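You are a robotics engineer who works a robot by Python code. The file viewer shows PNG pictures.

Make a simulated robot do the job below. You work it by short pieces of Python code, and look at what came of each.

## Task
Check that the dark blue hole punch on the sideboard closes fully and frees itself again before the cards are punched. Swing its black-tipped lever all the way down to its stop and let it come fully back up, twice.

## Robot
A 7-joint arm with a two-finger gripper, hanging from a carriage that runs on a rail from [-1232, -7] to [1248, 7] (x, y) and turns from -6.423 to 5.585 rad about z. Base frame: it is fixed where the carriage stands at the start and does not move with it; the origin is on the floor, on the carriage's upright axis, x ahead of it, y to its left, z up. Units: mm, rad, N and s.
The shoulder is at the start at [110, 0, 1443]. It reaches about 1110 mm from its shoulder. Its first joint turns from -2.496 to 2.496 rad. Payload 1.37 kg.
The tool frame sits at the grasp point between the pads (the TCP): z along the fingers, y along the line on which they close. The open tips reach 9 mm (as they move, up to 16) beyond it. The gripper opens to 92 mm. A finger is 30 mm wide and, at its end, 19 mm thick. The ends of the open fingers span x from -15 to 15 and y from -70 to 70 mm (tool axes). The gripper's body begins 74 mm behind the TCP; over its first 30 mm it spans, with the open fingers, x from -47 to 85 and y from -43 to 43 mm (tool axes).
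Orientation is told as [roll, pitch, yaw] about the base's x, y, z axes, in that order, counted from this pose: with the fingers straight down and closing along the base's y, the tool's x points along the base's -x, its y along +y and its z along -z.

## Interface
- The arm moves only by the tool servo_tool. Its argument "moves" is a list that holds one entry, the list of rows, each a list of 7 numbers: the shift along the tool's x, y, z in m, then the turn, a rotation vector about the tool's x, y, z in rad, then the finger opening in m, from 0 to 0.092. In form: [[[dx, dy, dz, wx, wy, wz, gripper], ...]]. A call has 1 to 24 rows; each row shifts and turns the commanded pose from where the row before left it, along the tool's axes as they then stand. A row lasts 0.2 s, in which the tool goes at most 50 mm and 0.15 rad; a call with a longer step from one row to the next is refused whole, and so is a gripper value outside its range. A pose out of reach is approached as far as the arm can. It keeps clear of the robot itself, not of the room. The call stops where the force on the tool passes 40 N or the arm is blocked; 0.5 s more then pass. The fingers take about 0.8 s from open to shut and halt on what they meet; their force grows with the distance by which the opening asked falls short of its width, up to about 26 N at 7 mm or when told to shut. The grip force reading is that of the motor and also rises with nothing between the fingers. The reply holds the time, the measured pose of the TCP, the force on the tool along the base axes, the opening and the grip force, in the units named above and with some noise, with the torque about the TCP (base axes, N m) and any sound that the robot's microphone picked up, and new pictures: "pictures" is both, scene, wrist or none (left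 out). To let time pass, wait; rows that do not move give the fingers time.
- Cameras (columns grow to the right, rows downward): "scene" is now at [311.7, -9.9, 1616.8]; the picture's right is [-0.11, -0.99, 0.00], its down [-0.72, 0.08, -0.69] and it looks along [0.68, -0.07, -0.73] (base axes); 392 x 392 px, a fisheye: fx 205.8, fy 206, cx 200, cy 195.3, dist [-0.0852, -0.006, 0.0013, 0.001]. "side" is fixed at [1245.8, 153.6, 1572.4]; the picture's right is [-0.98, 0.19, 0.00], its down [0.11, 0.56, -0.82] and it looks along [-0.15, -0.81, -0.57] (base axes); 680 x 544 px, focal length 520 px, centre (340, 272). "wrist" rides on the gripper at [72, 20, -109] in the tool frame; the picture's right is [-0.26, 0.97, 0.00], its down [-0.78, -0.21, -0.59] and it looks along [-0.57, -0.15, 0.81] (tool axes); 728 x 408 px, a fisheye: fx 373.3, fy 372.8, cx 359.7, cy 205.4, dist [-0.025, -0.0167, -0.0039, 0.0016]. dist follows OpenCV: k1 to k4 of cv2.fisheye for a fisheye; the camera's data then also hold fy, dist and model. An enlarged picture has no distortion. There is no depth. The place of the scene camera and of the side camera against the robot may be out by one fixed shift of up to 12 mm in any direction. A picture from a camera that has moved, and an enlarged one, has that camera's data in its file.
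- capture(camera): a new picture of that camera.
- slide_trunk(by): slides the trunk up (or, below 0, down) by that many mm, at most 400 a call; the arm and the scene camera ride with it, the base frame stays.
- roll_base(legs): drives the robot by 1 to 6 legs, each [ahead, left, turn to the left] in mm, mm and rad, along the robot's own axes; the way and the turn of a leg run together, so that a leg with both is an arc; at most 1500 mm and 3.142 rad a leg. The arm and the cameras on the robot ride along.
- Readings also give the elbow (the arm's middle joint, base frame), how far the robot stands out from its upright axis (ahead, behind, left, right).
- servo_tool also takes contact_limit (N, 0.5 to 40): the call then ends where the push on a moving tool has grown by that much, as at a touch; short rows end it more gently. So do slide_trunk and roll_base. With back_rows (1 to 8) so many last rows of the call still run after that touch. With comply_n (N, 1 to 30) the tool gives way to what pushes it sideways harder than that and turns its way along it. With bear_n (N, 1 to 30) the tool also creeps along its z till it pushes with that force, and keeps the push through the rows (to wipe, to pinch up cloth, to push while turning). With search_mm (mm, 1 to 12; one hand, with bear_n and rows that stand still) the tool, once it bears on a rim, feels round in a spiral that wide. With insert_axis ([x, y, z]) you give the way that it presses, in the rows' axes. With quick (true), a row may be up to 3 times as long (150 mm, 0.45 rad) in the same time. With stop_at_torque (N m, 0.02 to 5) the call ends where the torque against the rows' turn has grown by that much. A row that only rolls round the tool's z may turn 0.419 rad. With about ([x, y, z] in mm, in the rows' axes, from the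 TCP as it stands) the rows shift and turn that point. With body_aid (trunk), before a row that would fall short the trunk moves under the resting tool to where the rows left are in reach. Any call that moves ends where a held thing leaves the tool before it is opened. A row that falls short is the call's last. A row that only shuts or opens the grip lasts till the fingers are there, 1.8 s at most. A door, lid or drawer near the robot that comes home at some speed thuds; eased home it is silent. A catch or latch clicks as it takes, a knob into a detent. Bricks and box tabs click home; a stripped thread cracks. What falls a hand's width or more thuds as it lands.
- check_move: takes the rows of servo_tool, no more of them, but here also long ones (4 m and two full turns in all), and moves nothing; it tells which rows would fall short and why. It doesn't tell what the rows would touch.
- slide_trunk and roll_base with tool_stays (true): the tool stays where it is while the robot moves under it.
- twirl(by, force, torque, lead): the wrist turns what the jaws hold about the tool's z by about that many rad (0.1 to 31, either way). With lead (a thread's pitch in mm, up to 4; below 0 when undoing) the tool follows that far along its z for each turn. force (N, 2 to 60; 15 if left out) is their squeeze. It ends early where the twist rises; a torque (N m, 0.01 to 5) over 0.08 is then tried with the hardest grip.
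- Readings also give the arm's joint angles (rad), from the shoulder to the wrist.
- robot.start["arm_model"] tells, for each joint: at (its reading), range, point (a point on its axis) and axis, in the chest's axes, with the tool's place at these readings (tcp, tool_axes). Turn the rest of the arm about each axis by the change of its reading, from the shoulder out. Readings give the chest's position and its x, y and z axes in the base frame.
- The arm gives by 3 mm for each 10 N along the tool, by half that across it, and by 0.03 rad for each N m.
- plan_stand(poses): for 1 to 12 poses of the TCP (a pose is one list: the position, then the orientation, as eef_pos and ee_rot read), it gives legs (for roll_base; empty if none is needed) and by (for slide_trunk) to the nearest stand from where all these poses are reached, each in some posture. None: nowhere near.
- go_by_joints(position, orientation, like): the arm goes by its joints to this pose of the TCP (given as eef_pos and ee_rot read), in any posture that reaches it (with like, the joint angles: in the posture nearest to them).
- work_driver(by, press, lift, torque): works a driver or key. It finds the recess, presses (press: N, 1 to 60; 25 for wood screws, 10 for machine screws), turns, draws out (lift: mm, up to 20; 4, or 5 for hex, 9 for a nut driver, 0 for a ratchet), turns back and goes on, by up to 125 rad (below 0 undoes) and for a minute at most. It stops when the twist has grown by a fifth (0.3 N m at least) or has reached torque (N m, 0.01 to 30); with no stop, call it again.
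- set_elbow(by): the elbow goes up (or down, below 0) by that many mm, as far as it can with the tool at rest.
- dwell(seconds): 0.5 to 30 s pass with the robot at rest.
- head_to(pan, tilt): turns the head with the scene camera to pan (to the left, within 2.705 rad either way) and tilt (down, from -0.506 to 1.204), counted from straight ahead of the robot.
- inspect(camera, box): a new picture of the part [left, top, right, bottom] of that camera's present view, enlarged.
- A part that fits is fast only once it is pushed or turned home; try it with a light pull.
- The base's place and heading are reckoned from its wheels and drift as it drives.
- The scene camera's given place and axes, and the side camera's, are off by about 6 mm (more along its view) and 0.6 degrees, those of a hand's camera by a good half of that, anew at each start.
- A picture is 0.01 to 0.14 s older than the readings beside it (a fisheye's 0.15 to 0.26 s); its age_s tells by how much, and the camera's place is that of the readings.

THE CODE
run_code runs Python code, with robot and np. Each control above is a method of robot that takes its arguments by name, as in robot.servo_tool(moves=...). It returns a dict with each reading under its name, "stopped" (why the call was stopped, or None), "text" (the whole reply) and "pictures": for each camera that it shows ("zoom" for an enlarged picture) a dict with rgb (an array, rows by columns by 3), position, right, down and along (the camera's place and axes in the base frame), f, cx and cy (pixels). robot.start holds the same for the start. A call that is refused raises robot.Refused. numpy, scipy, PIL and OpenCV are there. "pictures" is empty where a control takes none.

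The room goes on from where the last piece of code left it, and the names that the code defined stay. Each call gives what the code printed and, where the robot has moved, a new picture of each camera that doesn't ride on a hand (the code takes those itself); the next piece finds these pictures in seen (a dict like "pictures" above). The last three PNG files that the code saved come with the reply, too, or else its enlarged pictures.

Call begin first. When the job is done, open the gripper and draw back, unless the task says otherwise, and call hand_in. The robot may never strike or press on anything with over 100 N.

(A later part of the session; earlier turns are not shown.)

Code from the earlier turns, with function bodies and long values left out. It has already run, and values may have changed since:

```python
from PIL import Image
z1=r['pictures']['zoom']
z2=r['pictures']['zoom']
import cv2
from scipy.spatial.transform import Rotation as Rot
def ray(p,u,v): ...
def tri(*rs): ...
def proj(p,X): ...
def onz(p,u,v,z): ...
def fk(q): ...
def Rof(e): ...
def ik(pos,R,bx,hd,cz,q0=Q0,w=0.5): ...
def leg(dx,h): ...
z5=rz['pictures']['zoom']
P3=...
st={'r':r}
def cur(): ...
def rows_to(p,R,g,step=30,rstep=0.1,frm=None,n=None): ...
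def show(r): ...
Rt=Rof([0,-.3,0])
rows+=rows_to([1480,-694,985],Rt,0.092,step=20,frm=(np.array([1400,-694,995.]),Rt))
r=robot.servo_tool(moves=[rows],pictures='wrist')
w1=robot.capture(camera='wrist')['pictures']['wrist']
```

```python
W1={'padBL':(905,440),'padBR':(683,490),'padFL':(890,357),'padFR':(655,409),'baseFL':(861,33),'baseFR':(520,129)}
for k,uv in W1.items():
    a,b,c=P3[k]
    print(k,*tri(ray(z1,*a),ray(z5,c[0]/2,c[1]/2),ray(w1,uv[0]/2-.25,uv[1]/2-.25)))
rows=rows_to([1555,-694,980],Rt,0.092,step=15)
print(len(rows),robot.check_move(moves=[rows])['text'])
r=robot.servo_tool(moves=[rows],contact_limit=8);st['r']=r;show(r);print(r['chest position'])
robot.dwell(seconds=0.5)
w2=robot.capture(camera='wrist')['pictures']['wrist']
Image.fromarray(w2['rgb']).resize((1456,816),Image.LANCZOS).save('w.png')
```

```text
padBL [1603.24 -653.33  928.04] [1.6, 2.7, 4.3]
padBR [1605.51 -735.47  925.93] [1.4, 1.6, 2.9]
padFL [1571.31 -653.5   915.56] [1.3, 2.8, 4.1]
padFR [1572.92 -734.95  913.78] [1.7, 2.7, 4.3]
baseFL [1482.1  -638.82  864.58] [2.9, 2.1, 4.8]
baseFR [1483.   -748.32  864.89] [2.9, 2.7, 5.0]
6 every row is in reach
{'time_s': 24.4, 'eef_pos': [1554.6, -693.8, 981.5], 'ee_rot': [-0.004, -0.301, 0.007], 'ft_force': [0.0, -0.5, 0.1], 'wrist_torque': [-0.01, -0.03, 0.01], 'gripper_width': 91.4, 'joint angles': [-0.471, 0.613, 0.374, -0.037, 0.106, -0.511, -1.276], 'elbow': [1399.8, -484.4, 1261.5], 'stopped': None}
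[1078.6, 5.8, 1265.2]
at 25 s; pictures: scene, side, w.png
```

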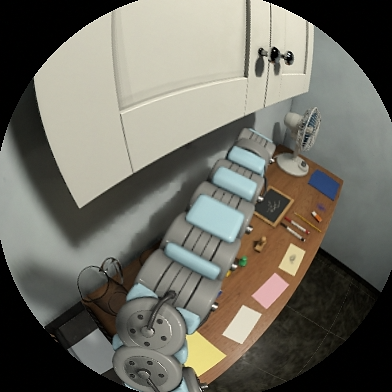

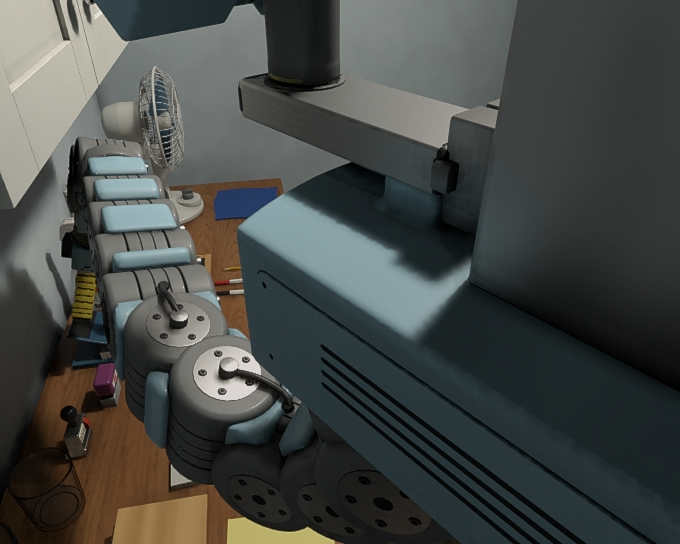

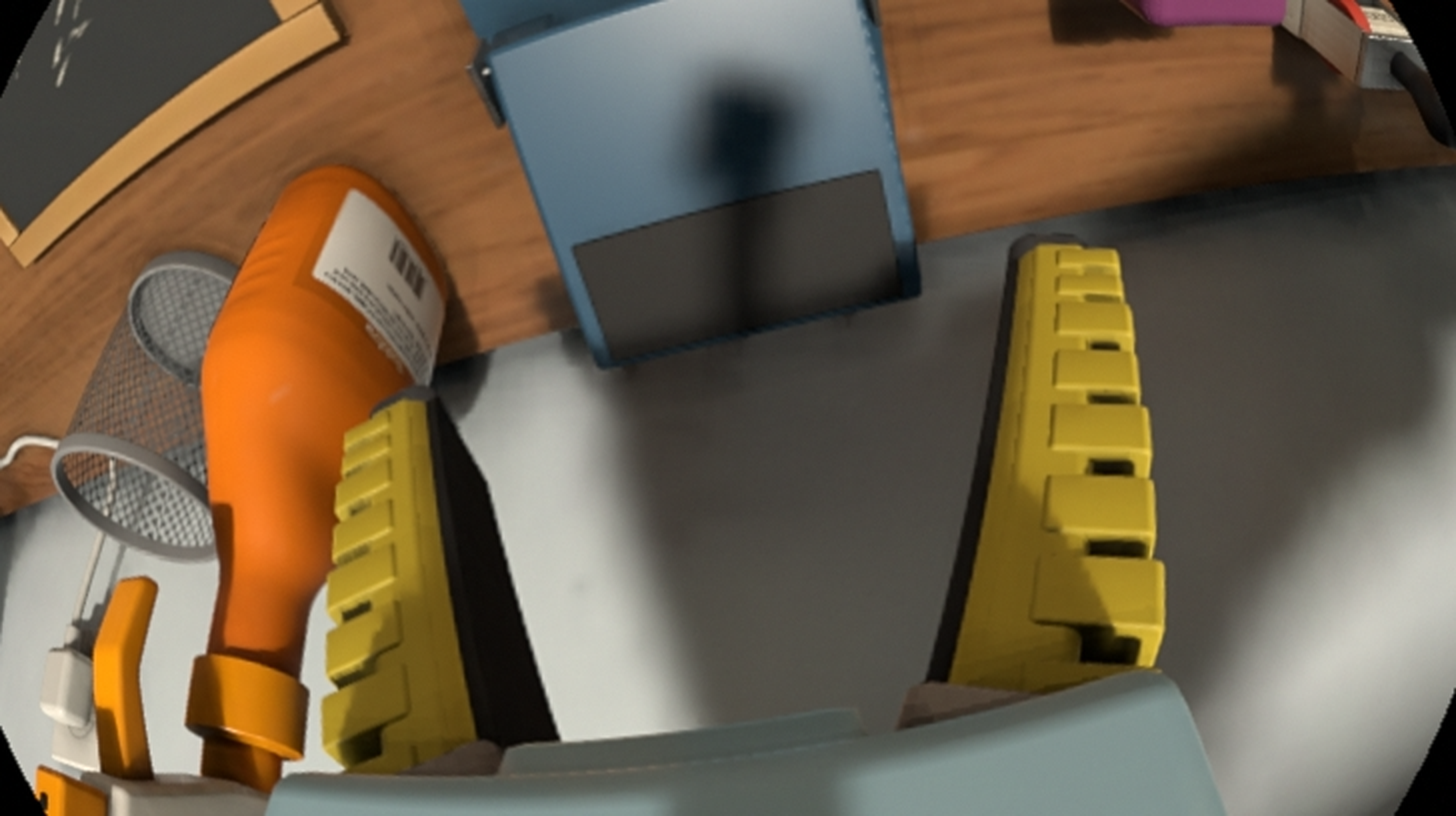

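```python
W2={'padBL':(902,296),'padBR':(611,362),'padFL':(878,170),'padFR':(573,246)}
for k,uv in W2.items():
    a=W1[k]
    print(k,*tri(ray(w1,a[0]/2-.25,a[1]/2-.25),ray(w2,uv[0]/2-.25,uv[1]/2-.25)))
print('slate corner',tri(ray(w1,441/2,216/2),ray(w2,345/2,40/2)))
print('hinge edge R',tri(ray(w1,587/2,266/2),ray(w2,490/2,57/2)))
r=robot.servo_tool(moves=[[[0,0,0,0,0,0,0.0]]*3]);st['r']=r;show(r)
robot.dwell(seconds=0.5)
w3=robot.capture(camera='wrist')['pictures']['wrist']
Image.fromarray(w3['rgb']).resize((1456,816),Image.LANCZOS).save('w.png')
rz=robot.inspect(camera='side',box=[30,250,170,390]);z6=rz['pictures']['zoom']
Image.fromarray(z6['rgb']).save('z6.png')
```

```text
padBL [1597.66 -651.56  927.12] [0.3, 0.3]
padBR [1596.75 -732.03  928.41] [0.1, 0.1]
padFL [1561.45 -652.51  918.78] [0.2, 0.2]
padFR [1564.81 -731.17  915.28] [0.3, 0.3]
slate corner (array([1503.87, -789.85,  856.26]), [0.9, 0.9])
hinge edge R (array([1515.28, -735.84,  894.89]), [0.5, 0.5])
{'time_s': 26.3, 'eef_pos': [1555.1, -693.7, 980.8], 'ee_rot': [-0.004, -0.301, 0.007], 'ft_force': [0.7, -0.2, -0.3], 'wrist_torque': [0.0, -0.03, -0.01], 'gripper_width': 0.0, 'joint angles': [-0.473, 0.614, 0.375, -0.037, 0.105, -0.511, -1.276], 'elbow': [1399.8, -484.4, 1261.5], 'stopped': None}
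at 27 s; pictures: scene, side, w.png, z6.png
```

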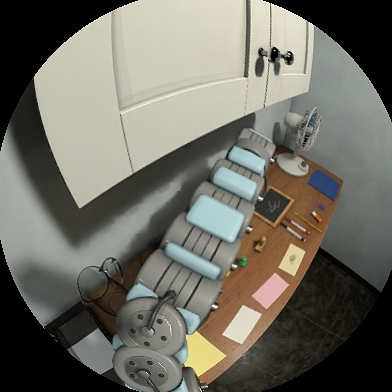

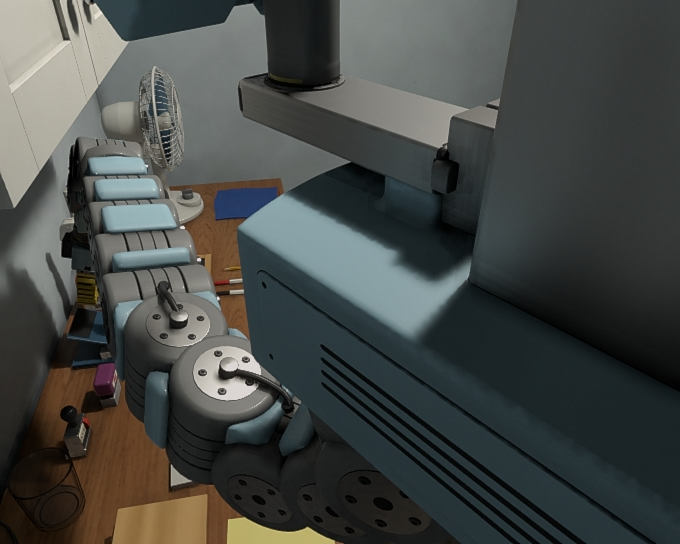

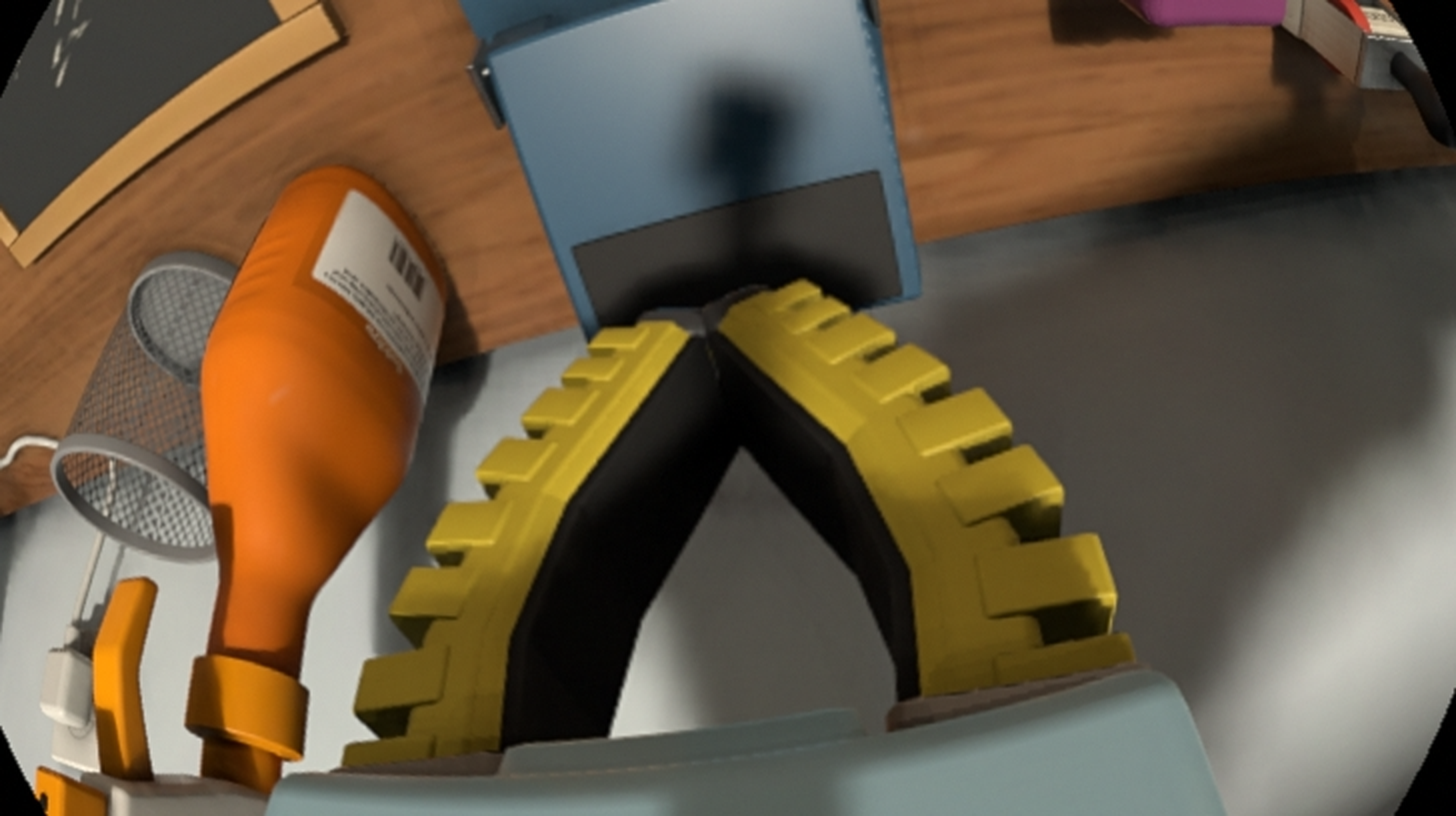

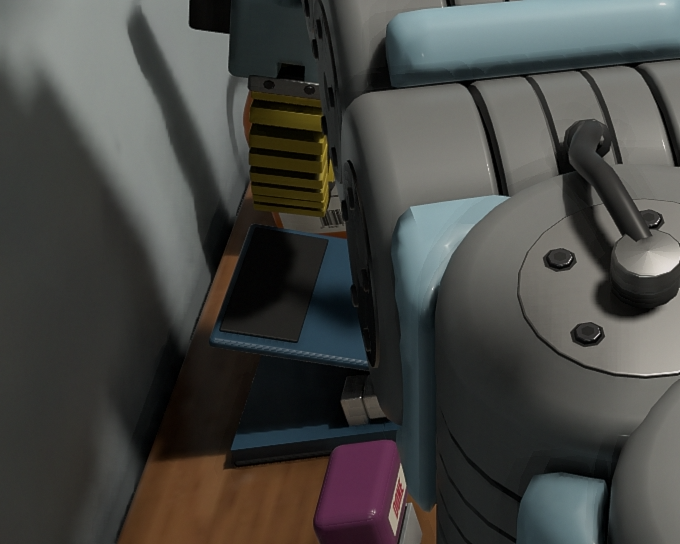

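```python
zt=Rt[:,2]
pA=np.array([1592,-692,939.])-25*zt
rows=rows_to(pA,Rt,0.0,step=10)
print(robot.check_move(moves=[rows+[[0,0,0.02,0,0,0,0]]*4])['text'])
r=robot.servo_tool(moves=[rows],contact_limit=5);st['r']=r;show(r)
r=robot.dwell(seconds=1.0);st['r']=r;F0=np.array(r['ft_force']);print(F0)
def look(tag):
    w=robot.capture(camera='wrist')['pictures']['wrist']
    Image.fromarray(w['rgb']).resize((1092,612),Image.LANCZOS).save('w_%s.png'%tag)
    z=robot.inspect(camera='side',box=[45,285,155,385])['pictures']['zoom']
    Image.fromarray(z['rgb']).save('z_%s.png'%tag)
    return w,z
wA,zA=look('A')
```

```text
every row is in reach
{'time_s': 28.7, 'eef_pos': [1584.8, -693.9, 963.3], 'ee_rot': [-0.002, -0.3, -0.005], 'ft_force': [0.0, -0.9, -0.2], 'wrist_torque': [0.03, -0.02, -0.03], 'gripper_width': 0.0, 'joint angles': [-0.393, 0.59, 0.293, -0.03, 0.169, -0.503, -1.192], 'elbow': [1415.8, -486.6, 1240.2], 'stopped': None}
[0.4 0.2 0. ]
at 30 s; pictures: scene, side, w_A.png, z_A.png
```

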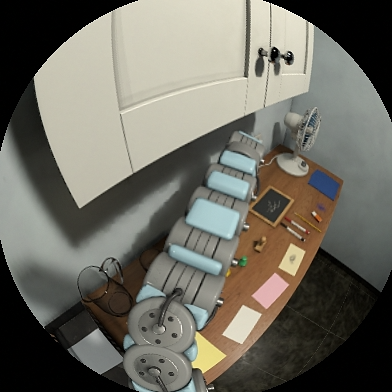

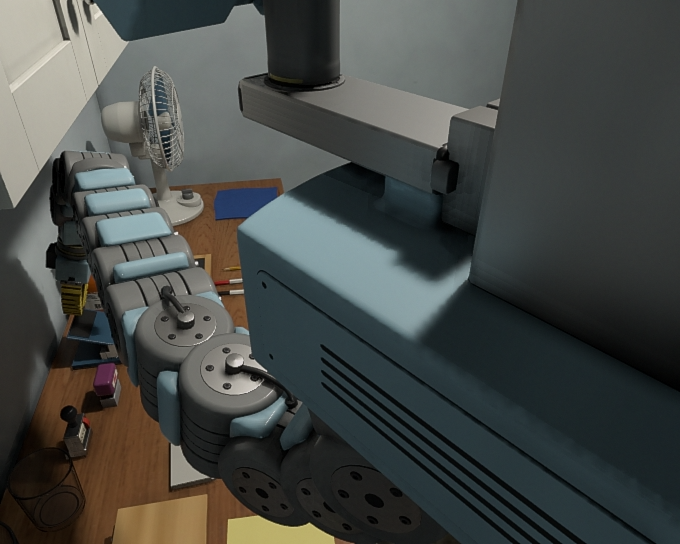

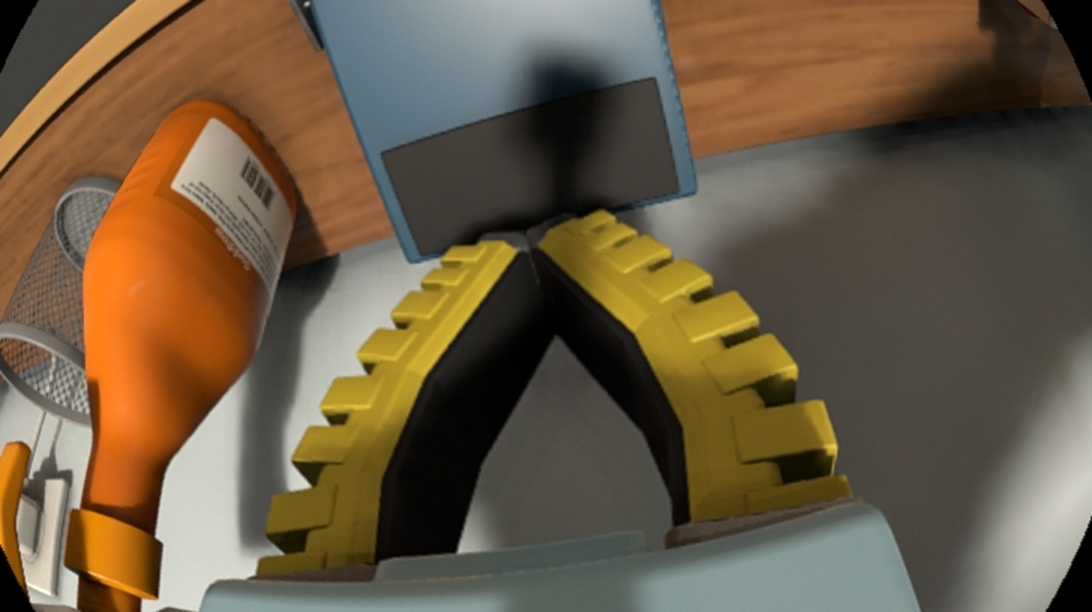

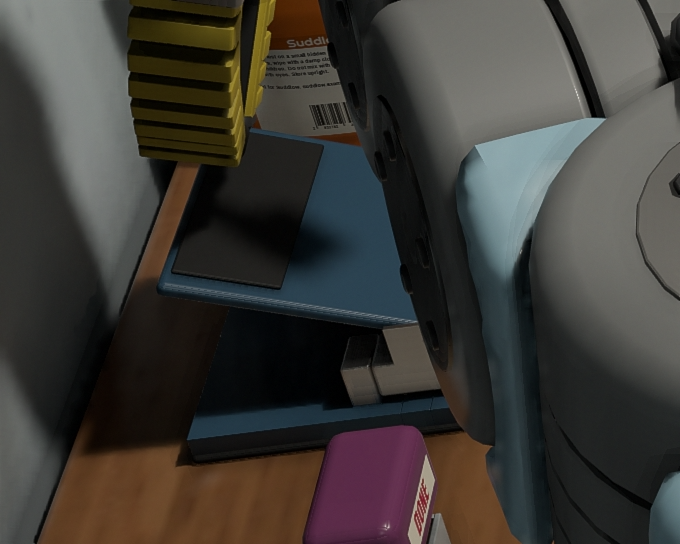

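```python
p,Rc=cur()
for sx in (15,-15):
  for dz in (9,14):
    X=p+Rc@np.array([sx,15,dz]);print(sx,dz,X,proj(zA,X),proj(wA,p+Rc@np.array([sx,0,dz]))*1.5)
print('tip robot side', tri(ray(zA,237,165),ray(wA,572/1.5,213/1.5)))
WA={'padBL':(678,193),'padBR':(420,256),'padFL':(656,78),'padFR':(382,153)}
for k,uv in WA.items():
    a=W1[k];b=W2[k]
    X,e=tri(ray(w1,a[0]/2-.25,a[1]/2-.25),ray(w2,b[0]/2-.25,b[1]/2-.25),ray(wA,uv[0]/1.5-.17,uv[1]/1.5-.17))
    print(k,X,e,proj(zA,X))
```

```text
15 9 [1573.28 -678.78  950.24] [265.91 166.98] [523.42 220.8 ]
15 14 [1574.76 -678.8   945.46] [265.23 178.17] [523.93 211.52]
-15 9 [1601.94 -678.87  959.11] [170.13 156.6 ] [555.03 318.74]
-15 14 [1603.42 -678.88  954.33] [169.69 167.92] [554.62 307.62]
tip robot side (array([1582.16, -683.47,  946.44]), [3.0, 3.0])
padBL [1598.28 -651.83  926.61] [0.1, 0.6, 0.7] [191.03 278.94]
padBR [1596.53 -732.08  928.68] [0.1, 0.3, 0.3] [245.37 128.71]
padFL [1563.22 -652.42  917.14] [0.2, 0.6, 0.5] [307.36 285.9 ]
padFR [1564.99 -731.44  915.3 ] [0.1, 0.6, 0.5] [346.03 148.35]
at 30 s; pictures: none, as the robot has not moved
```

```python
r=robot.servo_tool(moves=[[[0.003,0.0015,0,0,0,0,0]]]);st['r']=r;show(r)
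log=[]
def step(dz,dx=0,lim=None,n=1):
    kw={} if lim is None else {'contact_limit':lim}
    rows=[[dx/1000/n,0,dz/1000/n,0,0,0,0]]*n
    r=robot.servo_tool(moves=[rows],**kw)
    s=r['stopped'];t=r['text']
    r=robot.dwell(seconds=0.5);st['r']=r
    p=np.array(r['eef_pos']);F=np.array(r['ft_force'])
    snd=[l for l in (t+'\n'+r['text']).split('\n') if 'sound' in l.lower() or 'hear' in l.lower() or 'click' in l.lower()]
    log.append((p,F));print(p,'s=%.1f'%((p-pA)@zt),'F',F,'Fz_tool %.1f'%(-F@zt),r['wrist_torque'],r['ee_rot'],r['gripper_width'],s,snd)
    return p,F,s
p,F,s=step(14,lim=3,n=4)
for i in range(8):
    if s or -F@zt>1.5: break
    p,F,s=step(2,lim=4)
wB,zB=look('B')
```

```text
{'time_s': 30.5, 'eef_pos': [1582.8, -691.1, 961.9], 'ee_rot': [-0.002, -0.3, -0.003], 'ft_force': [0.7, 0.7, 0.3], 'wrist_torque': [-0.01, -0.04, -0.01], 'gripper_width': 0.0, 'joint angles': [-0.415, 0.595, 0.312, -0.035, 0.157, -0.497, -1.208], 'elbow': [1412.1, -484.2, 1243.1], 'stopped': None}
[1586.7 -690.8  949.2] s=13.7 F [ 0.1 -0.3 -0.6] Fz_tool -0.6 [0.01, 0.02, -0.02] [-0.002, -0.3, -0.003] 0.0 None []
[1588.2 -691.5  946.8] s=16.4 F [-1.1 -0.6  0.2] Fz_tool 0.5 [-0.03, 0.02, -0.03] [-0.002, -0.3, -0.003] 0.0 None []
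[1587.3 -691.7  945.3] s=17.6 F [-0.3  0.  -0.2] Fz_tool -0.1 [-0.03, -0.03, -0.04] [-0.002, -0.3, -0.003] 0.0 None []
[1588.1 -690.3  942.9] s=20.1 F [ 0.4 -0.1 -0.5] Fz_tool -0.6 [-0.02, 0.01, 0.01] [-0.002, -0.3, -0.003] 0.0 None []
[1590.3 -692.5  941.4] s=22.2 F [-0.9 -0.3 -0.2] Fz_tool 0.1 [0.0, -0.02, -0.03] [-0.002, -0.3, -0.005] 0.0 None []
[1589.6 -690.1  939. ] s=24.3 F [0.7 0.2 0.4] Fz_tool 0.2 [0.02, -0.02, -0.01] [-0.002, -0.3, -0.003] 0.0 None []
[1591.  -691.8  936.4] s=27.2 F [-0.6  0.1  0.8] Fz_tool 0.9 [0.04, 0.03, 0.02] [-0.002, -0.3, -0.003] 0.0 None []
[1591.  -691.8  936.1] s=27.5 F [-0.3  0.3  2. ] Fz_tool 2.0 [0.05, 0.01, -0.01] [-0.002, -0.3, -0.003] 0.0 None []
at 41 s; pictures: scene, side, w_B.png, z_B.png
```

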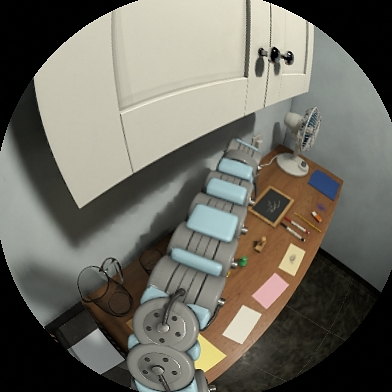

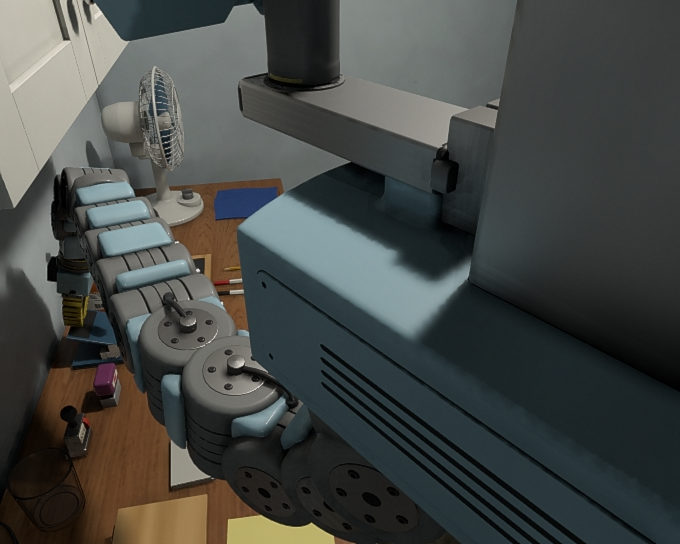

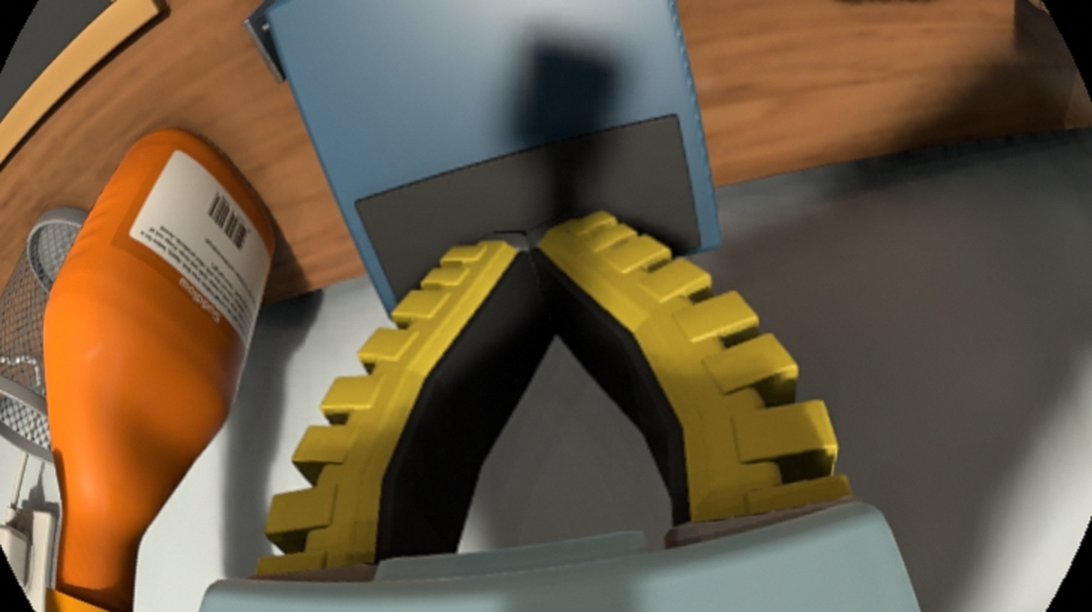

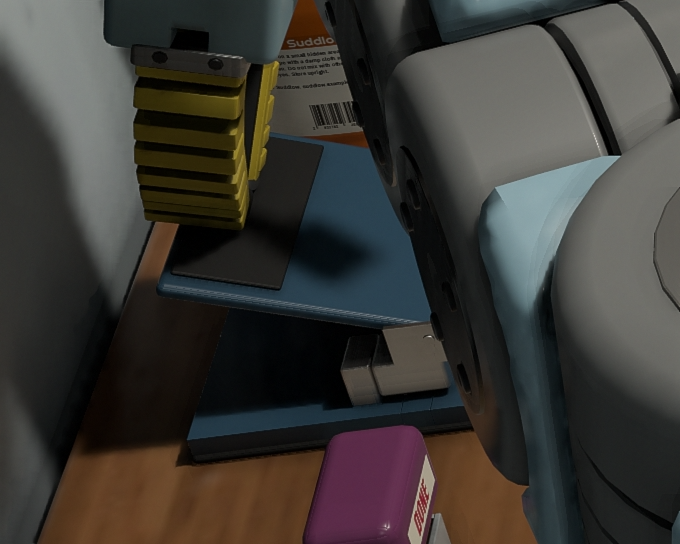

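```python
for i in range(8):
    p,F,s=step(2,lim=10)
    if s or np.linalg.norm(F)>22: break
wC,zC=look('C')
```

```text
[1592.3 -692.4  934.3] s=29.6 F [-0.4  0.7  1.8] Fz_tool 1.8 [-0.02, -0.01, 0.02] [-0.002, -0.3, -0.003] 0.0 None []
[1591.9 -692.9  930.6] s=33.0 F [-0.5  0.4  2.7] Fz_tool 2.7 [-0.02, 0.0, 0.0] [-0.002, -0.3, -0.003] 0.0 None []
[1592.9 -692.   930.2] s=33.7 F [-0.8 -1.   3.1] Fz_tool 3.2 [0.01, 0.0, 0.0] [-0.002, -0.3, -0.003] 0.0 None []
[1594.  -692.1  927.3] s=36.8 F [ 0.  -1.   1.9] Fz_tool 1.8 [0.01, 0.0, 0.01] [-0.002, -0.3, -0.003] 0.0 None []
[1593.5 -691.4  926.9] s=37.0 F [-0.7 -1.4  2.9] Fz_tool 3.0 [-0.01, 0.04, -0.01] [-0.002, -0.3, -0.003] 0.0 None []
[1594.1 -692.3  925.1] s=38.9 F [-0.9  0.1  3.4] Fz_tool 3.5 [0.01, 0.04, -0.01] [-0.002, -0.3, -0.003] 0.0 None []
[1595.8 -691.5  923. ] s=41.4 F [-1.2 -0.5  3.7] Fz_tool 3.9 [0.0, 0.03, 0.0] [-0.002, -0.3, -0.003] 0.0 None []
[1596.1 -691.7  919.8] s=44.6 F [-1.9  0.8  3.5] Fz_tool 3.9 [0.0, 0.04, -0.02] [0.005, -0.302, -0.003] 0.0 None []
at 50 s; pictures: scene, side, w_C.png, z_C.png
```

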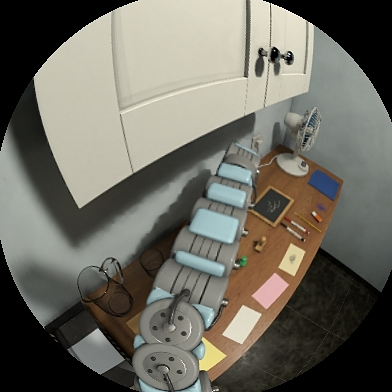

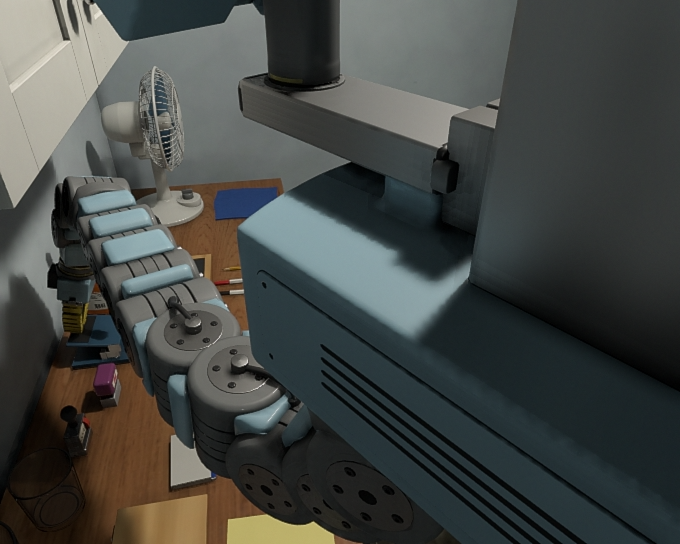

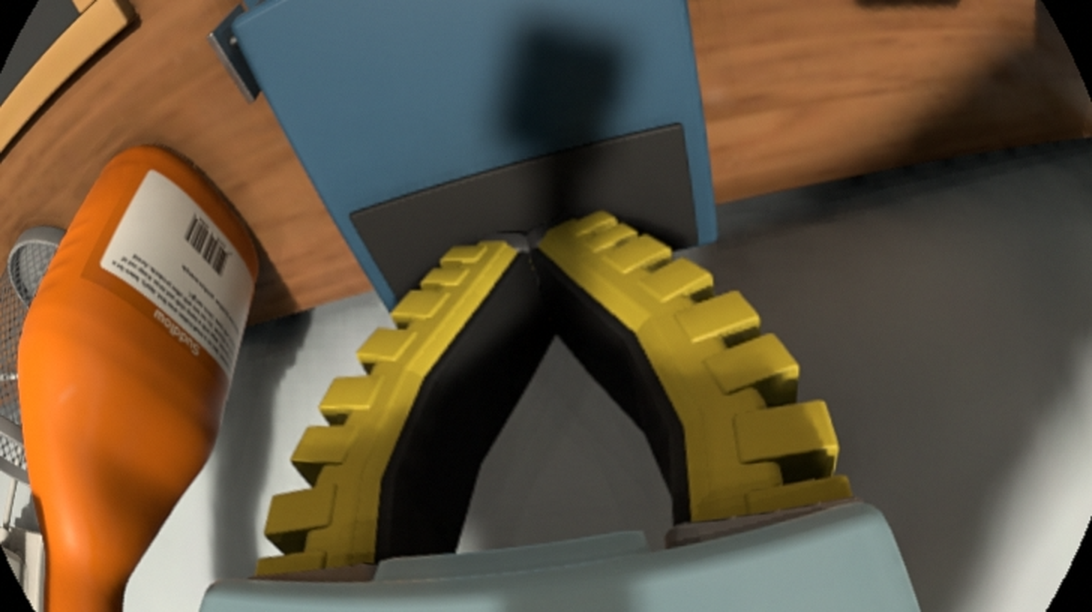

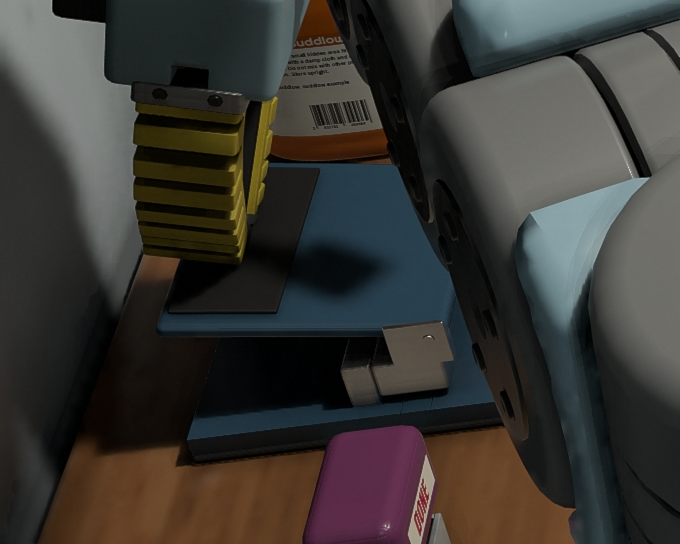

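```python
for i in range(12):
    p,F,s=step(2,dx=0.4,lim=10)
    if s or np.linalg.norm(F)>12: break
wD,zD=look('D')
```

```text
[1595.4 -692.1  918.9] s=45.2 F [0.5 1.  4.2] Fz_tool 3.9 [-0.01, -0.02, 0.02] [0.005, -0.306, -0.002] 0.0 None []
[1595.9 -691.9  918. ] s=46.2 F [ 0.8 -0.7  4.1] Fz_tool 3.7 [-0.02, 0.02, 0.07] [0.004, -0.307, -0.003] 0.0 None []
[1596.6 -692.3  915.1] s=49.2 F [ 0.5 -0.6  5. ] Fz_tool 4.6 [-0.02, 0.01, 0.01] [0.002, -0.305, -0.004] 0.0 None []
[1597.5 -692.6  913.3] s=51.2 F [ 1.9 -0.9  5. ] Fz_tool 4.2 [0.01, -0.02, 0.03] [0.002, -0.305, -0.004] 0.0 None []
[1596.8 -692.5  910.5] s=53.6 F [0.  0.2 5.5] Fz_tool 5.3 [-0.03, 0.05, 0.01] [0.005, -0.304, -0.004] 0.0 None []
[1596.6 -691.8  908.9] s=55.1 F [0.3 1.6 5. ] Fz_tool 4.7 [-0.01, 0.04, 0.02] [0.003, -0.304, -0.004] 0.0 None []
[1597.8 -692.2  907.1] s=57.2 F [-0.8  0.8  5.3] Fz_tool 5.3 [-0.02, 0.03, -0.02] [0.003, -0.304, -0.004] 0.0 None ['heard: thud']
[1597.5 -691.1  906.6] s=57.6 F [-2.   0.6  9.3] Fz_tool 9.5 [0.0, 0.1, -0.02] [0.003, -0.303, -0.004] 0.0 None []
[1597.5 -691.1  906.5] s=57.7 F [-2.9  0.7 10.9] Fz_tool 11.3 [0.04, 0.11, -0.02] [0.003, -0.303, -0.004] 0.0 None []
[1597.7 -691.3  906.2] s=58.0 F [-3.6  3.6 14.7] Fz_tool 15.1 [0.06, 0.17, -0.06] [0.003, -0.301, -0.003] 0.0 None []
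at 60 s; pictures: scene, side, w_D.png, z_D.png
```

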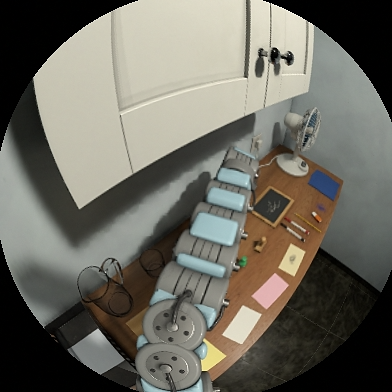

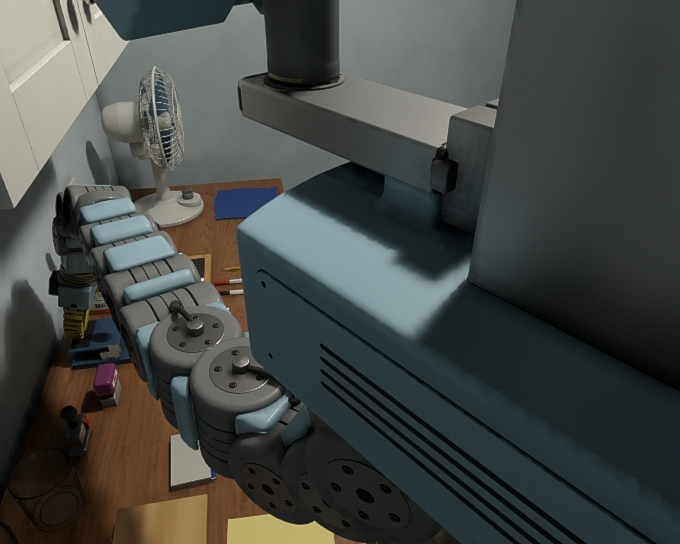

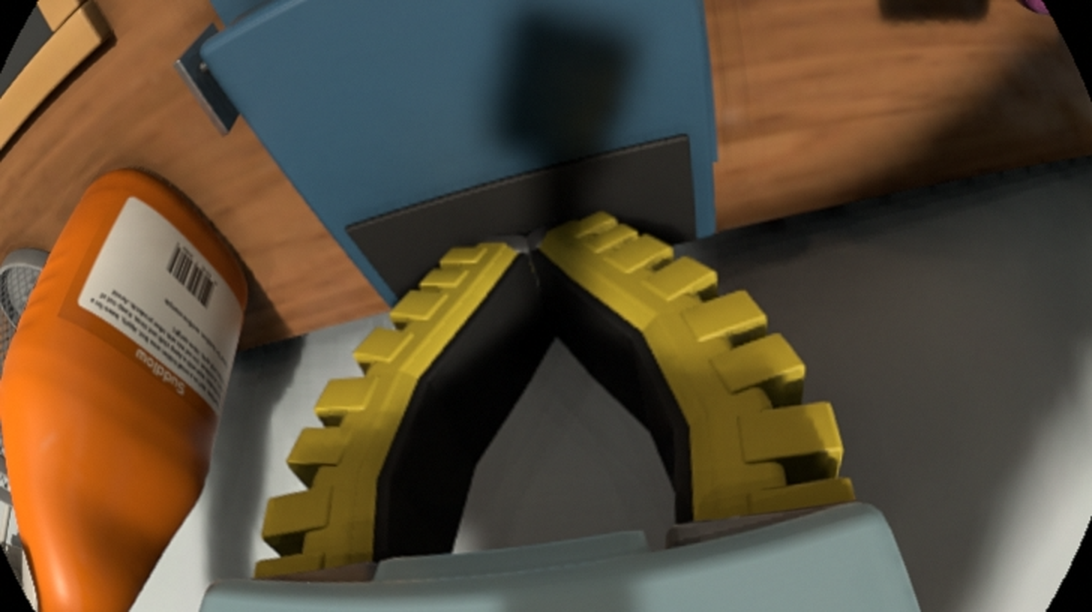

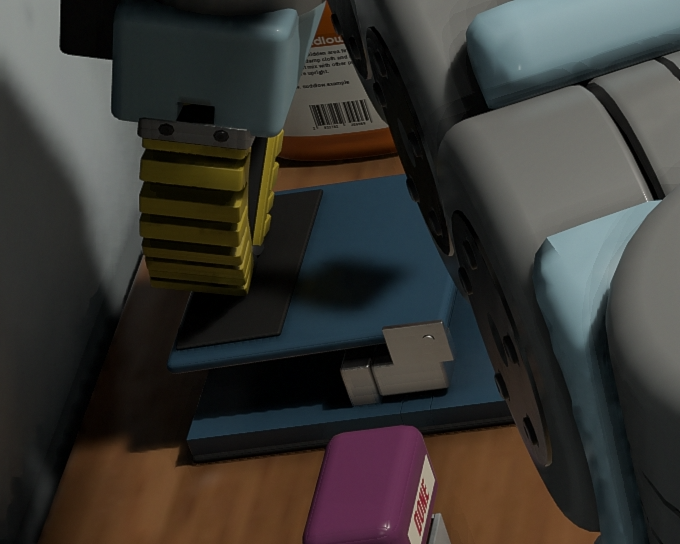

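```python
for i in range(2):
    p,F,s=step(2,dx=0.6,lim=10)
    if s or np.linalg.norm(F)>21: break
wE,zE=look('E')
def crop(z,b=(140,270,480,480),k=2): return np.array(Image.fromarray(z['rgb']).crop(b).resize(((b[2]-b[0])*k,(b[3]-b[1])*k),Image.LANCZOS))
def br(a): return (255*(a/255.)**0.6).astype(np.uint8)
Image.fromarray(br(np.vstack([crop(zD),crop(zE)]))).save('cmp.png')
def shift(a,b,box):
    g=lambda z:cv2.GaussianBlur(cv2.cvtColor(z['rgb'],cv2.COLOR_RGB2GRAY).astype(np.float32),(0,0),1)
    A=g(a)[box[1]:box[3],box[0]:box[2]];B=g(b)[box[1]-12:box[3]+12,box[0]-12:box[2]+12]
    m=cv2.matchTemplate(B,A,cv2.TM_CCOEFF_NORMED);_,v,_,l=cv2.minMaxLoc(m);return l[0]-12,l[1]-12,round(v,3)
print('lever tip shift px',shift(zD,zE,(160,325,290,378)),'base',shift(zA,zE,(180,425,300,470)))
```

```text
[1597.7 -692.7  906.1] s=58.1 F [-6.2  5.4 18.9] Fz_tool 19.9 [0.06, 0.2, -0.08] [0.004, -0.301, -0.007] 0.0 None []
[1596.9 -693.2  907.6] s=56.4 F [ 0.4 -0.6  6.1] Fz_tool 5.7 [0.0, 0.02, 0.0] [-0.001, -0.301, -0.005] 0.0 stopped in row 1: the force on the tool changed by as much as was asked; the commanded pose now lies on the row's line, as far along as the tool got []
lever tip shift px (-1, -2, 0.99) base (-1, 0, 0.988)
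at 63 s; pictures: scene, side, w_E.png, z_E.png, cmp.png
```

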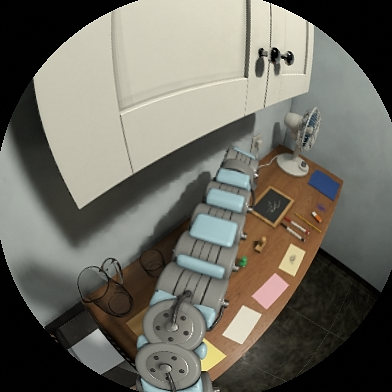

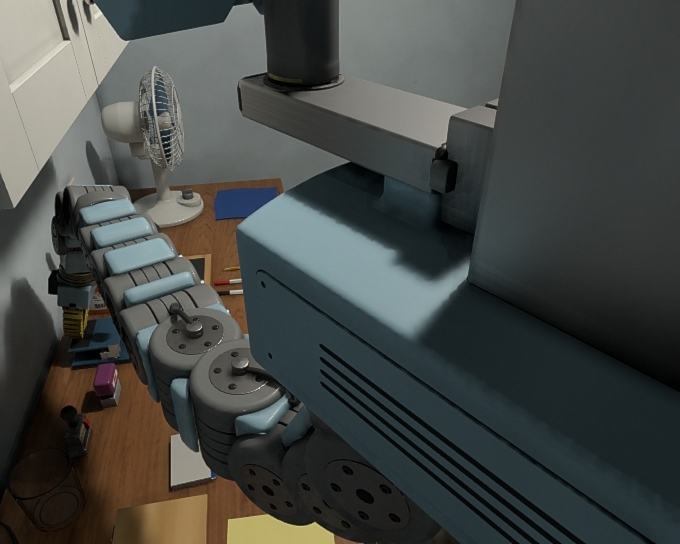

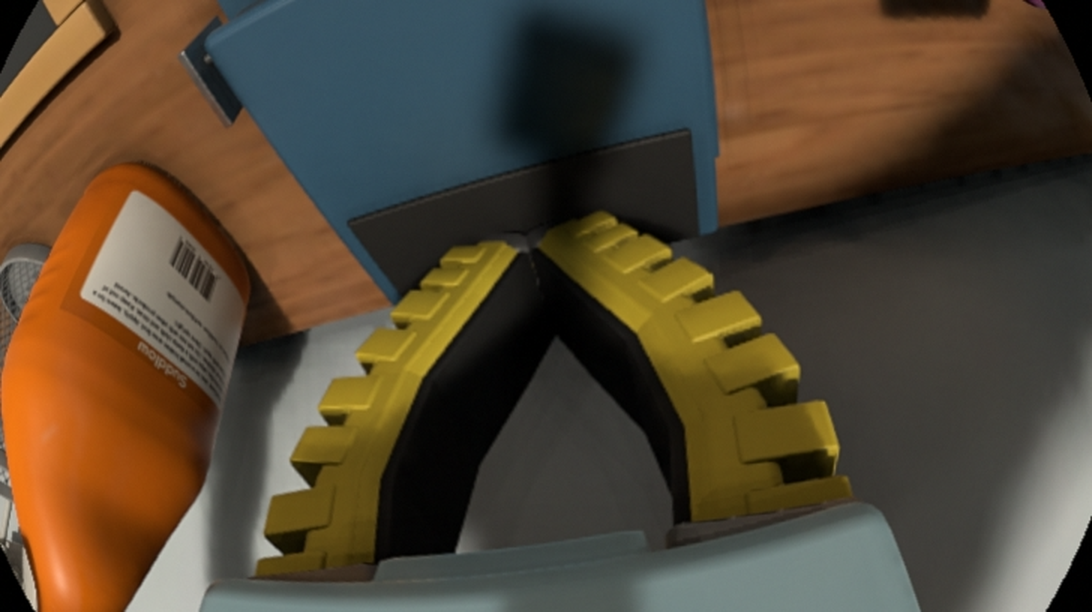

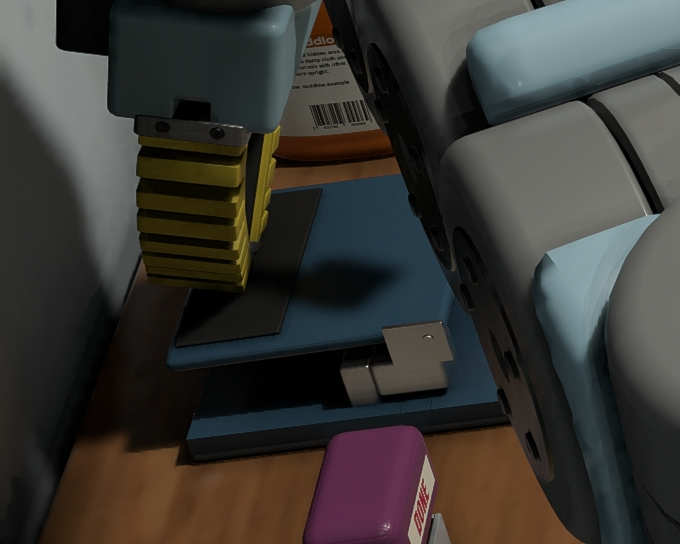

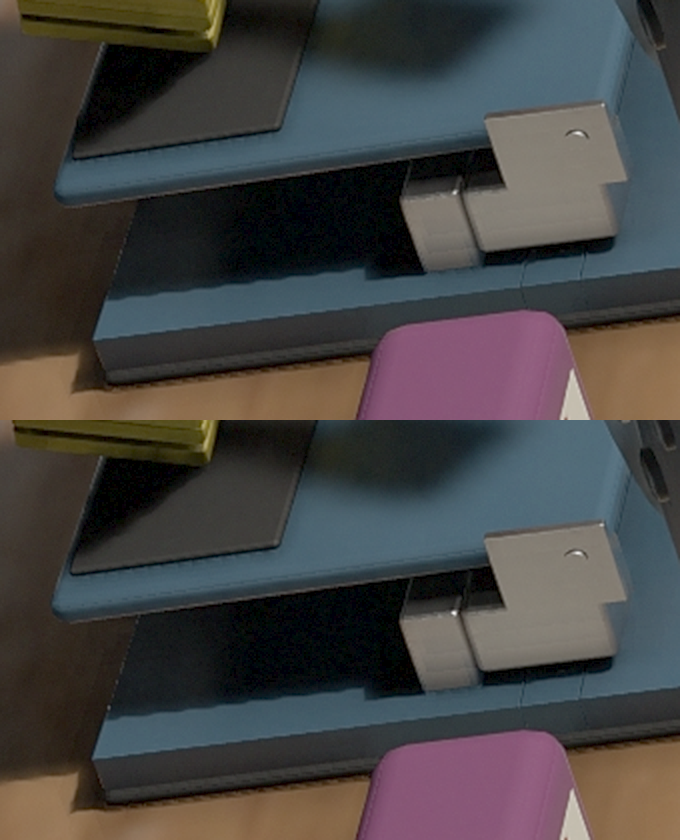

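```python
pC=np.array([1595.5,-692,921.]);pU=np.array([1587.5,-692,950.])
def release():
    rows=rows_to(pC,Rt,0.0,step=2.5)+rows_to(pU,Rt,0.0,step=2.5,frm=(pC,Rt))
    r=robot.servo_tool(moves=[rows]);show(r);print([l for l in r['text'].split('\n') if 'heard' in l])
    r=robot.dwell(seconds=1.5);st['r']=r;show(r)
release()
wF,zF=look('F')
print('lever tip shift vs. rest px',shift(zA,zF,(150,255,300,312)),'base',shift(zA,zF,(180,425,300,470)))
```

```text
{'time_s': 66.9, 'eef_pos': [1587.8, -689.9, 946.9], 'ee_rot': [0.0, -0.301, 0.002], 'ft_force': [0.0, 0.2, 0.5], 'wrist_torque': [0.04, -0.06, -0.04], 'gripper_width': 0.0, 'joint angles': [-0.41, 0.571, 0.302, -0.014, 0.201, -0.508, -1.197], 'elbow': [1415.2, -485.9, 1223.4], 'stopped': None}
[]
{'time_s': 68.4, 'eef_pos': [1587.9, -689.9, 947.0], 'ee_rot': [0.0, -0.301, 0.002], 'ft_force': [1.4, -0.3, -0.2], 'wrist_torque': [0.01, -0.02, -0.01], 'gripper_width': 0.0, 'joint angles': [-0.408, 0.571, 0.302, -0.014, 0.201, -0.508, -1.197], 'elbow': [1415.2, -485.9, 1223.4], 'stopped': None}
lever tip shift vs. rest px (-1, 0, 0.954) base (-1, 0, 0.997)
at 68 s; pictures: scene, side, w_F.png, z_F.png
```

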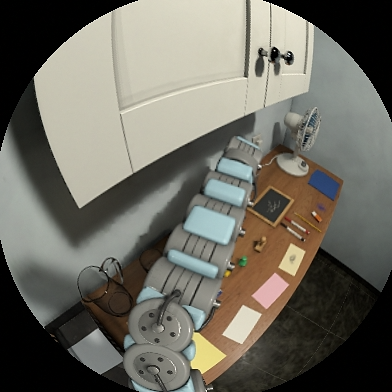

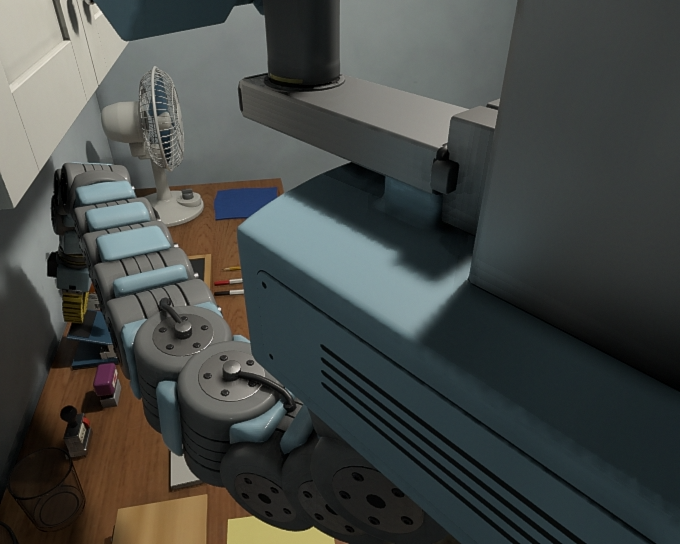

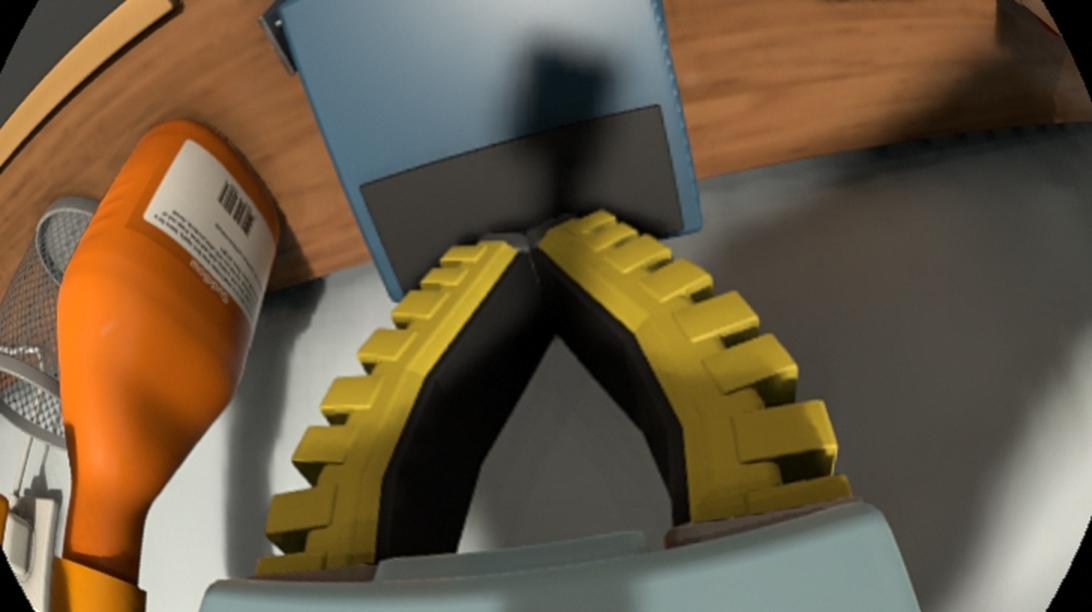

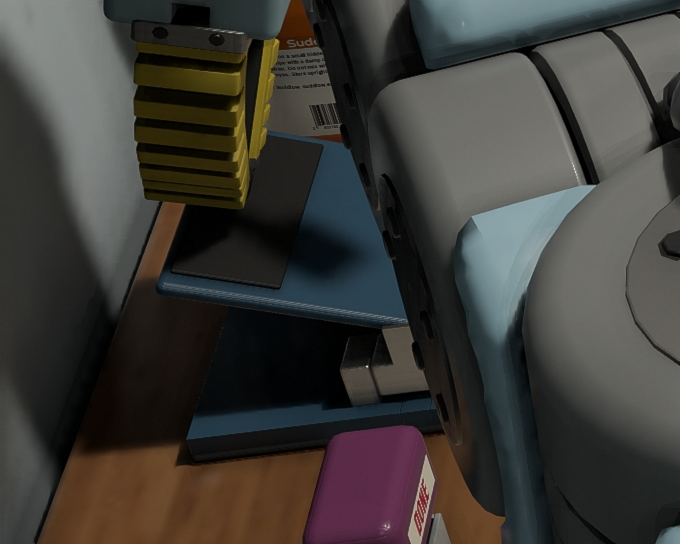

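```python
pD=np.array([1596.5,-692,911.])
rows=rows_to(pC,Rt,0.0,step=2.5)+rows_to(pD,Rt,0.0,step=2,frm=(pC,Rt))
r=robot.servo_tool(moves=[rows],contact_limit=15);st['r']=r;show(r)
for i in range(10):
    p,F,s=step(1.5,dx=0.4,lim=15)
    if s or np.linalg.norm(F)>14: break
wG,zG=look('G')
print('lever tip shift vs. first stop px',shift(zD,zG,(160,325,290,378)),'base',shift(zA,zG,(180,425,300,470)))
```

```text
{'time_s': 72.3, 'eef_pos': [1596.8, -693.2, 911.9], 'ee_rot': [-0.001, -0.301, 0.002], 'ft_force': [-0.5, 0.3, 5.0], 'wrist_torque': [0.02, 0.04, -0.01], 'gripper_width': 0.0, 'joint angles': [-0.316, 0.545, 0.232, -0.009, 0.246, -0.489, -1.162], 'elbow': [1420.7, -490.0, 1195.0], 'stopped': None}
[1596.9 -692.4  911.1] s=53.1 F [0.7 0.5 4.3] Fz_tool 3.9 [0.01, 0.0, 0.0] [-0.001, -0.301, 0.004] 0.0 None []
[1598.1 -693.3  908.9] s=55.6 F [1.  0.6 6. ] Fz_tool 5.4 [0.01, 0.04, 0.01] [-0.001, -0.301, 0.002] 0.0 None []
[1596.6 -692.3  908.9] s=55.1 F [-0.6  2.4  4.6] Fz_tool 4.6 [0.04, 0.05, -0.02] [-0.001, -0.3, 0.002] 0.0 None []
[1597.  -693.7  906.6] s=57.4 F [-0.5  1.1  6. ] Fz_tool 5.9 [0.02, 0.06, -0.03] [-0.002, -0.303, 0.002] 0.0 None ['heard: thud']
[1598.4 -693.3  906.4] s=58.0 F [-1.1  1.4  8.4] Fz_tool 8.3 [0.02, 0.07, 0.02] [-0.003, -0.301, 0.001] 0.0 None []
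[1598.4 -693.4  906.3] s=58.1 F [-0.7  3.7 10.4] Fz_tool 10.1 [0.03, 0.11, -0.04] [-0.003, -0.301, 0.001] 0.0 None []
[1597.  -693.   906.6] s=57.4 F [-0.8  4.3 16.9] Fz_tool 16.4 [0.02, 0.17, -0.06] [-0.003, -0.301, 0.001] 0.0 None []
lever tip shift vs. first stop px (0, -1, 0.993) base (0, -1, 0.991)
at 80 s; pictures: scene, side, w_G.png, z_G.png
```

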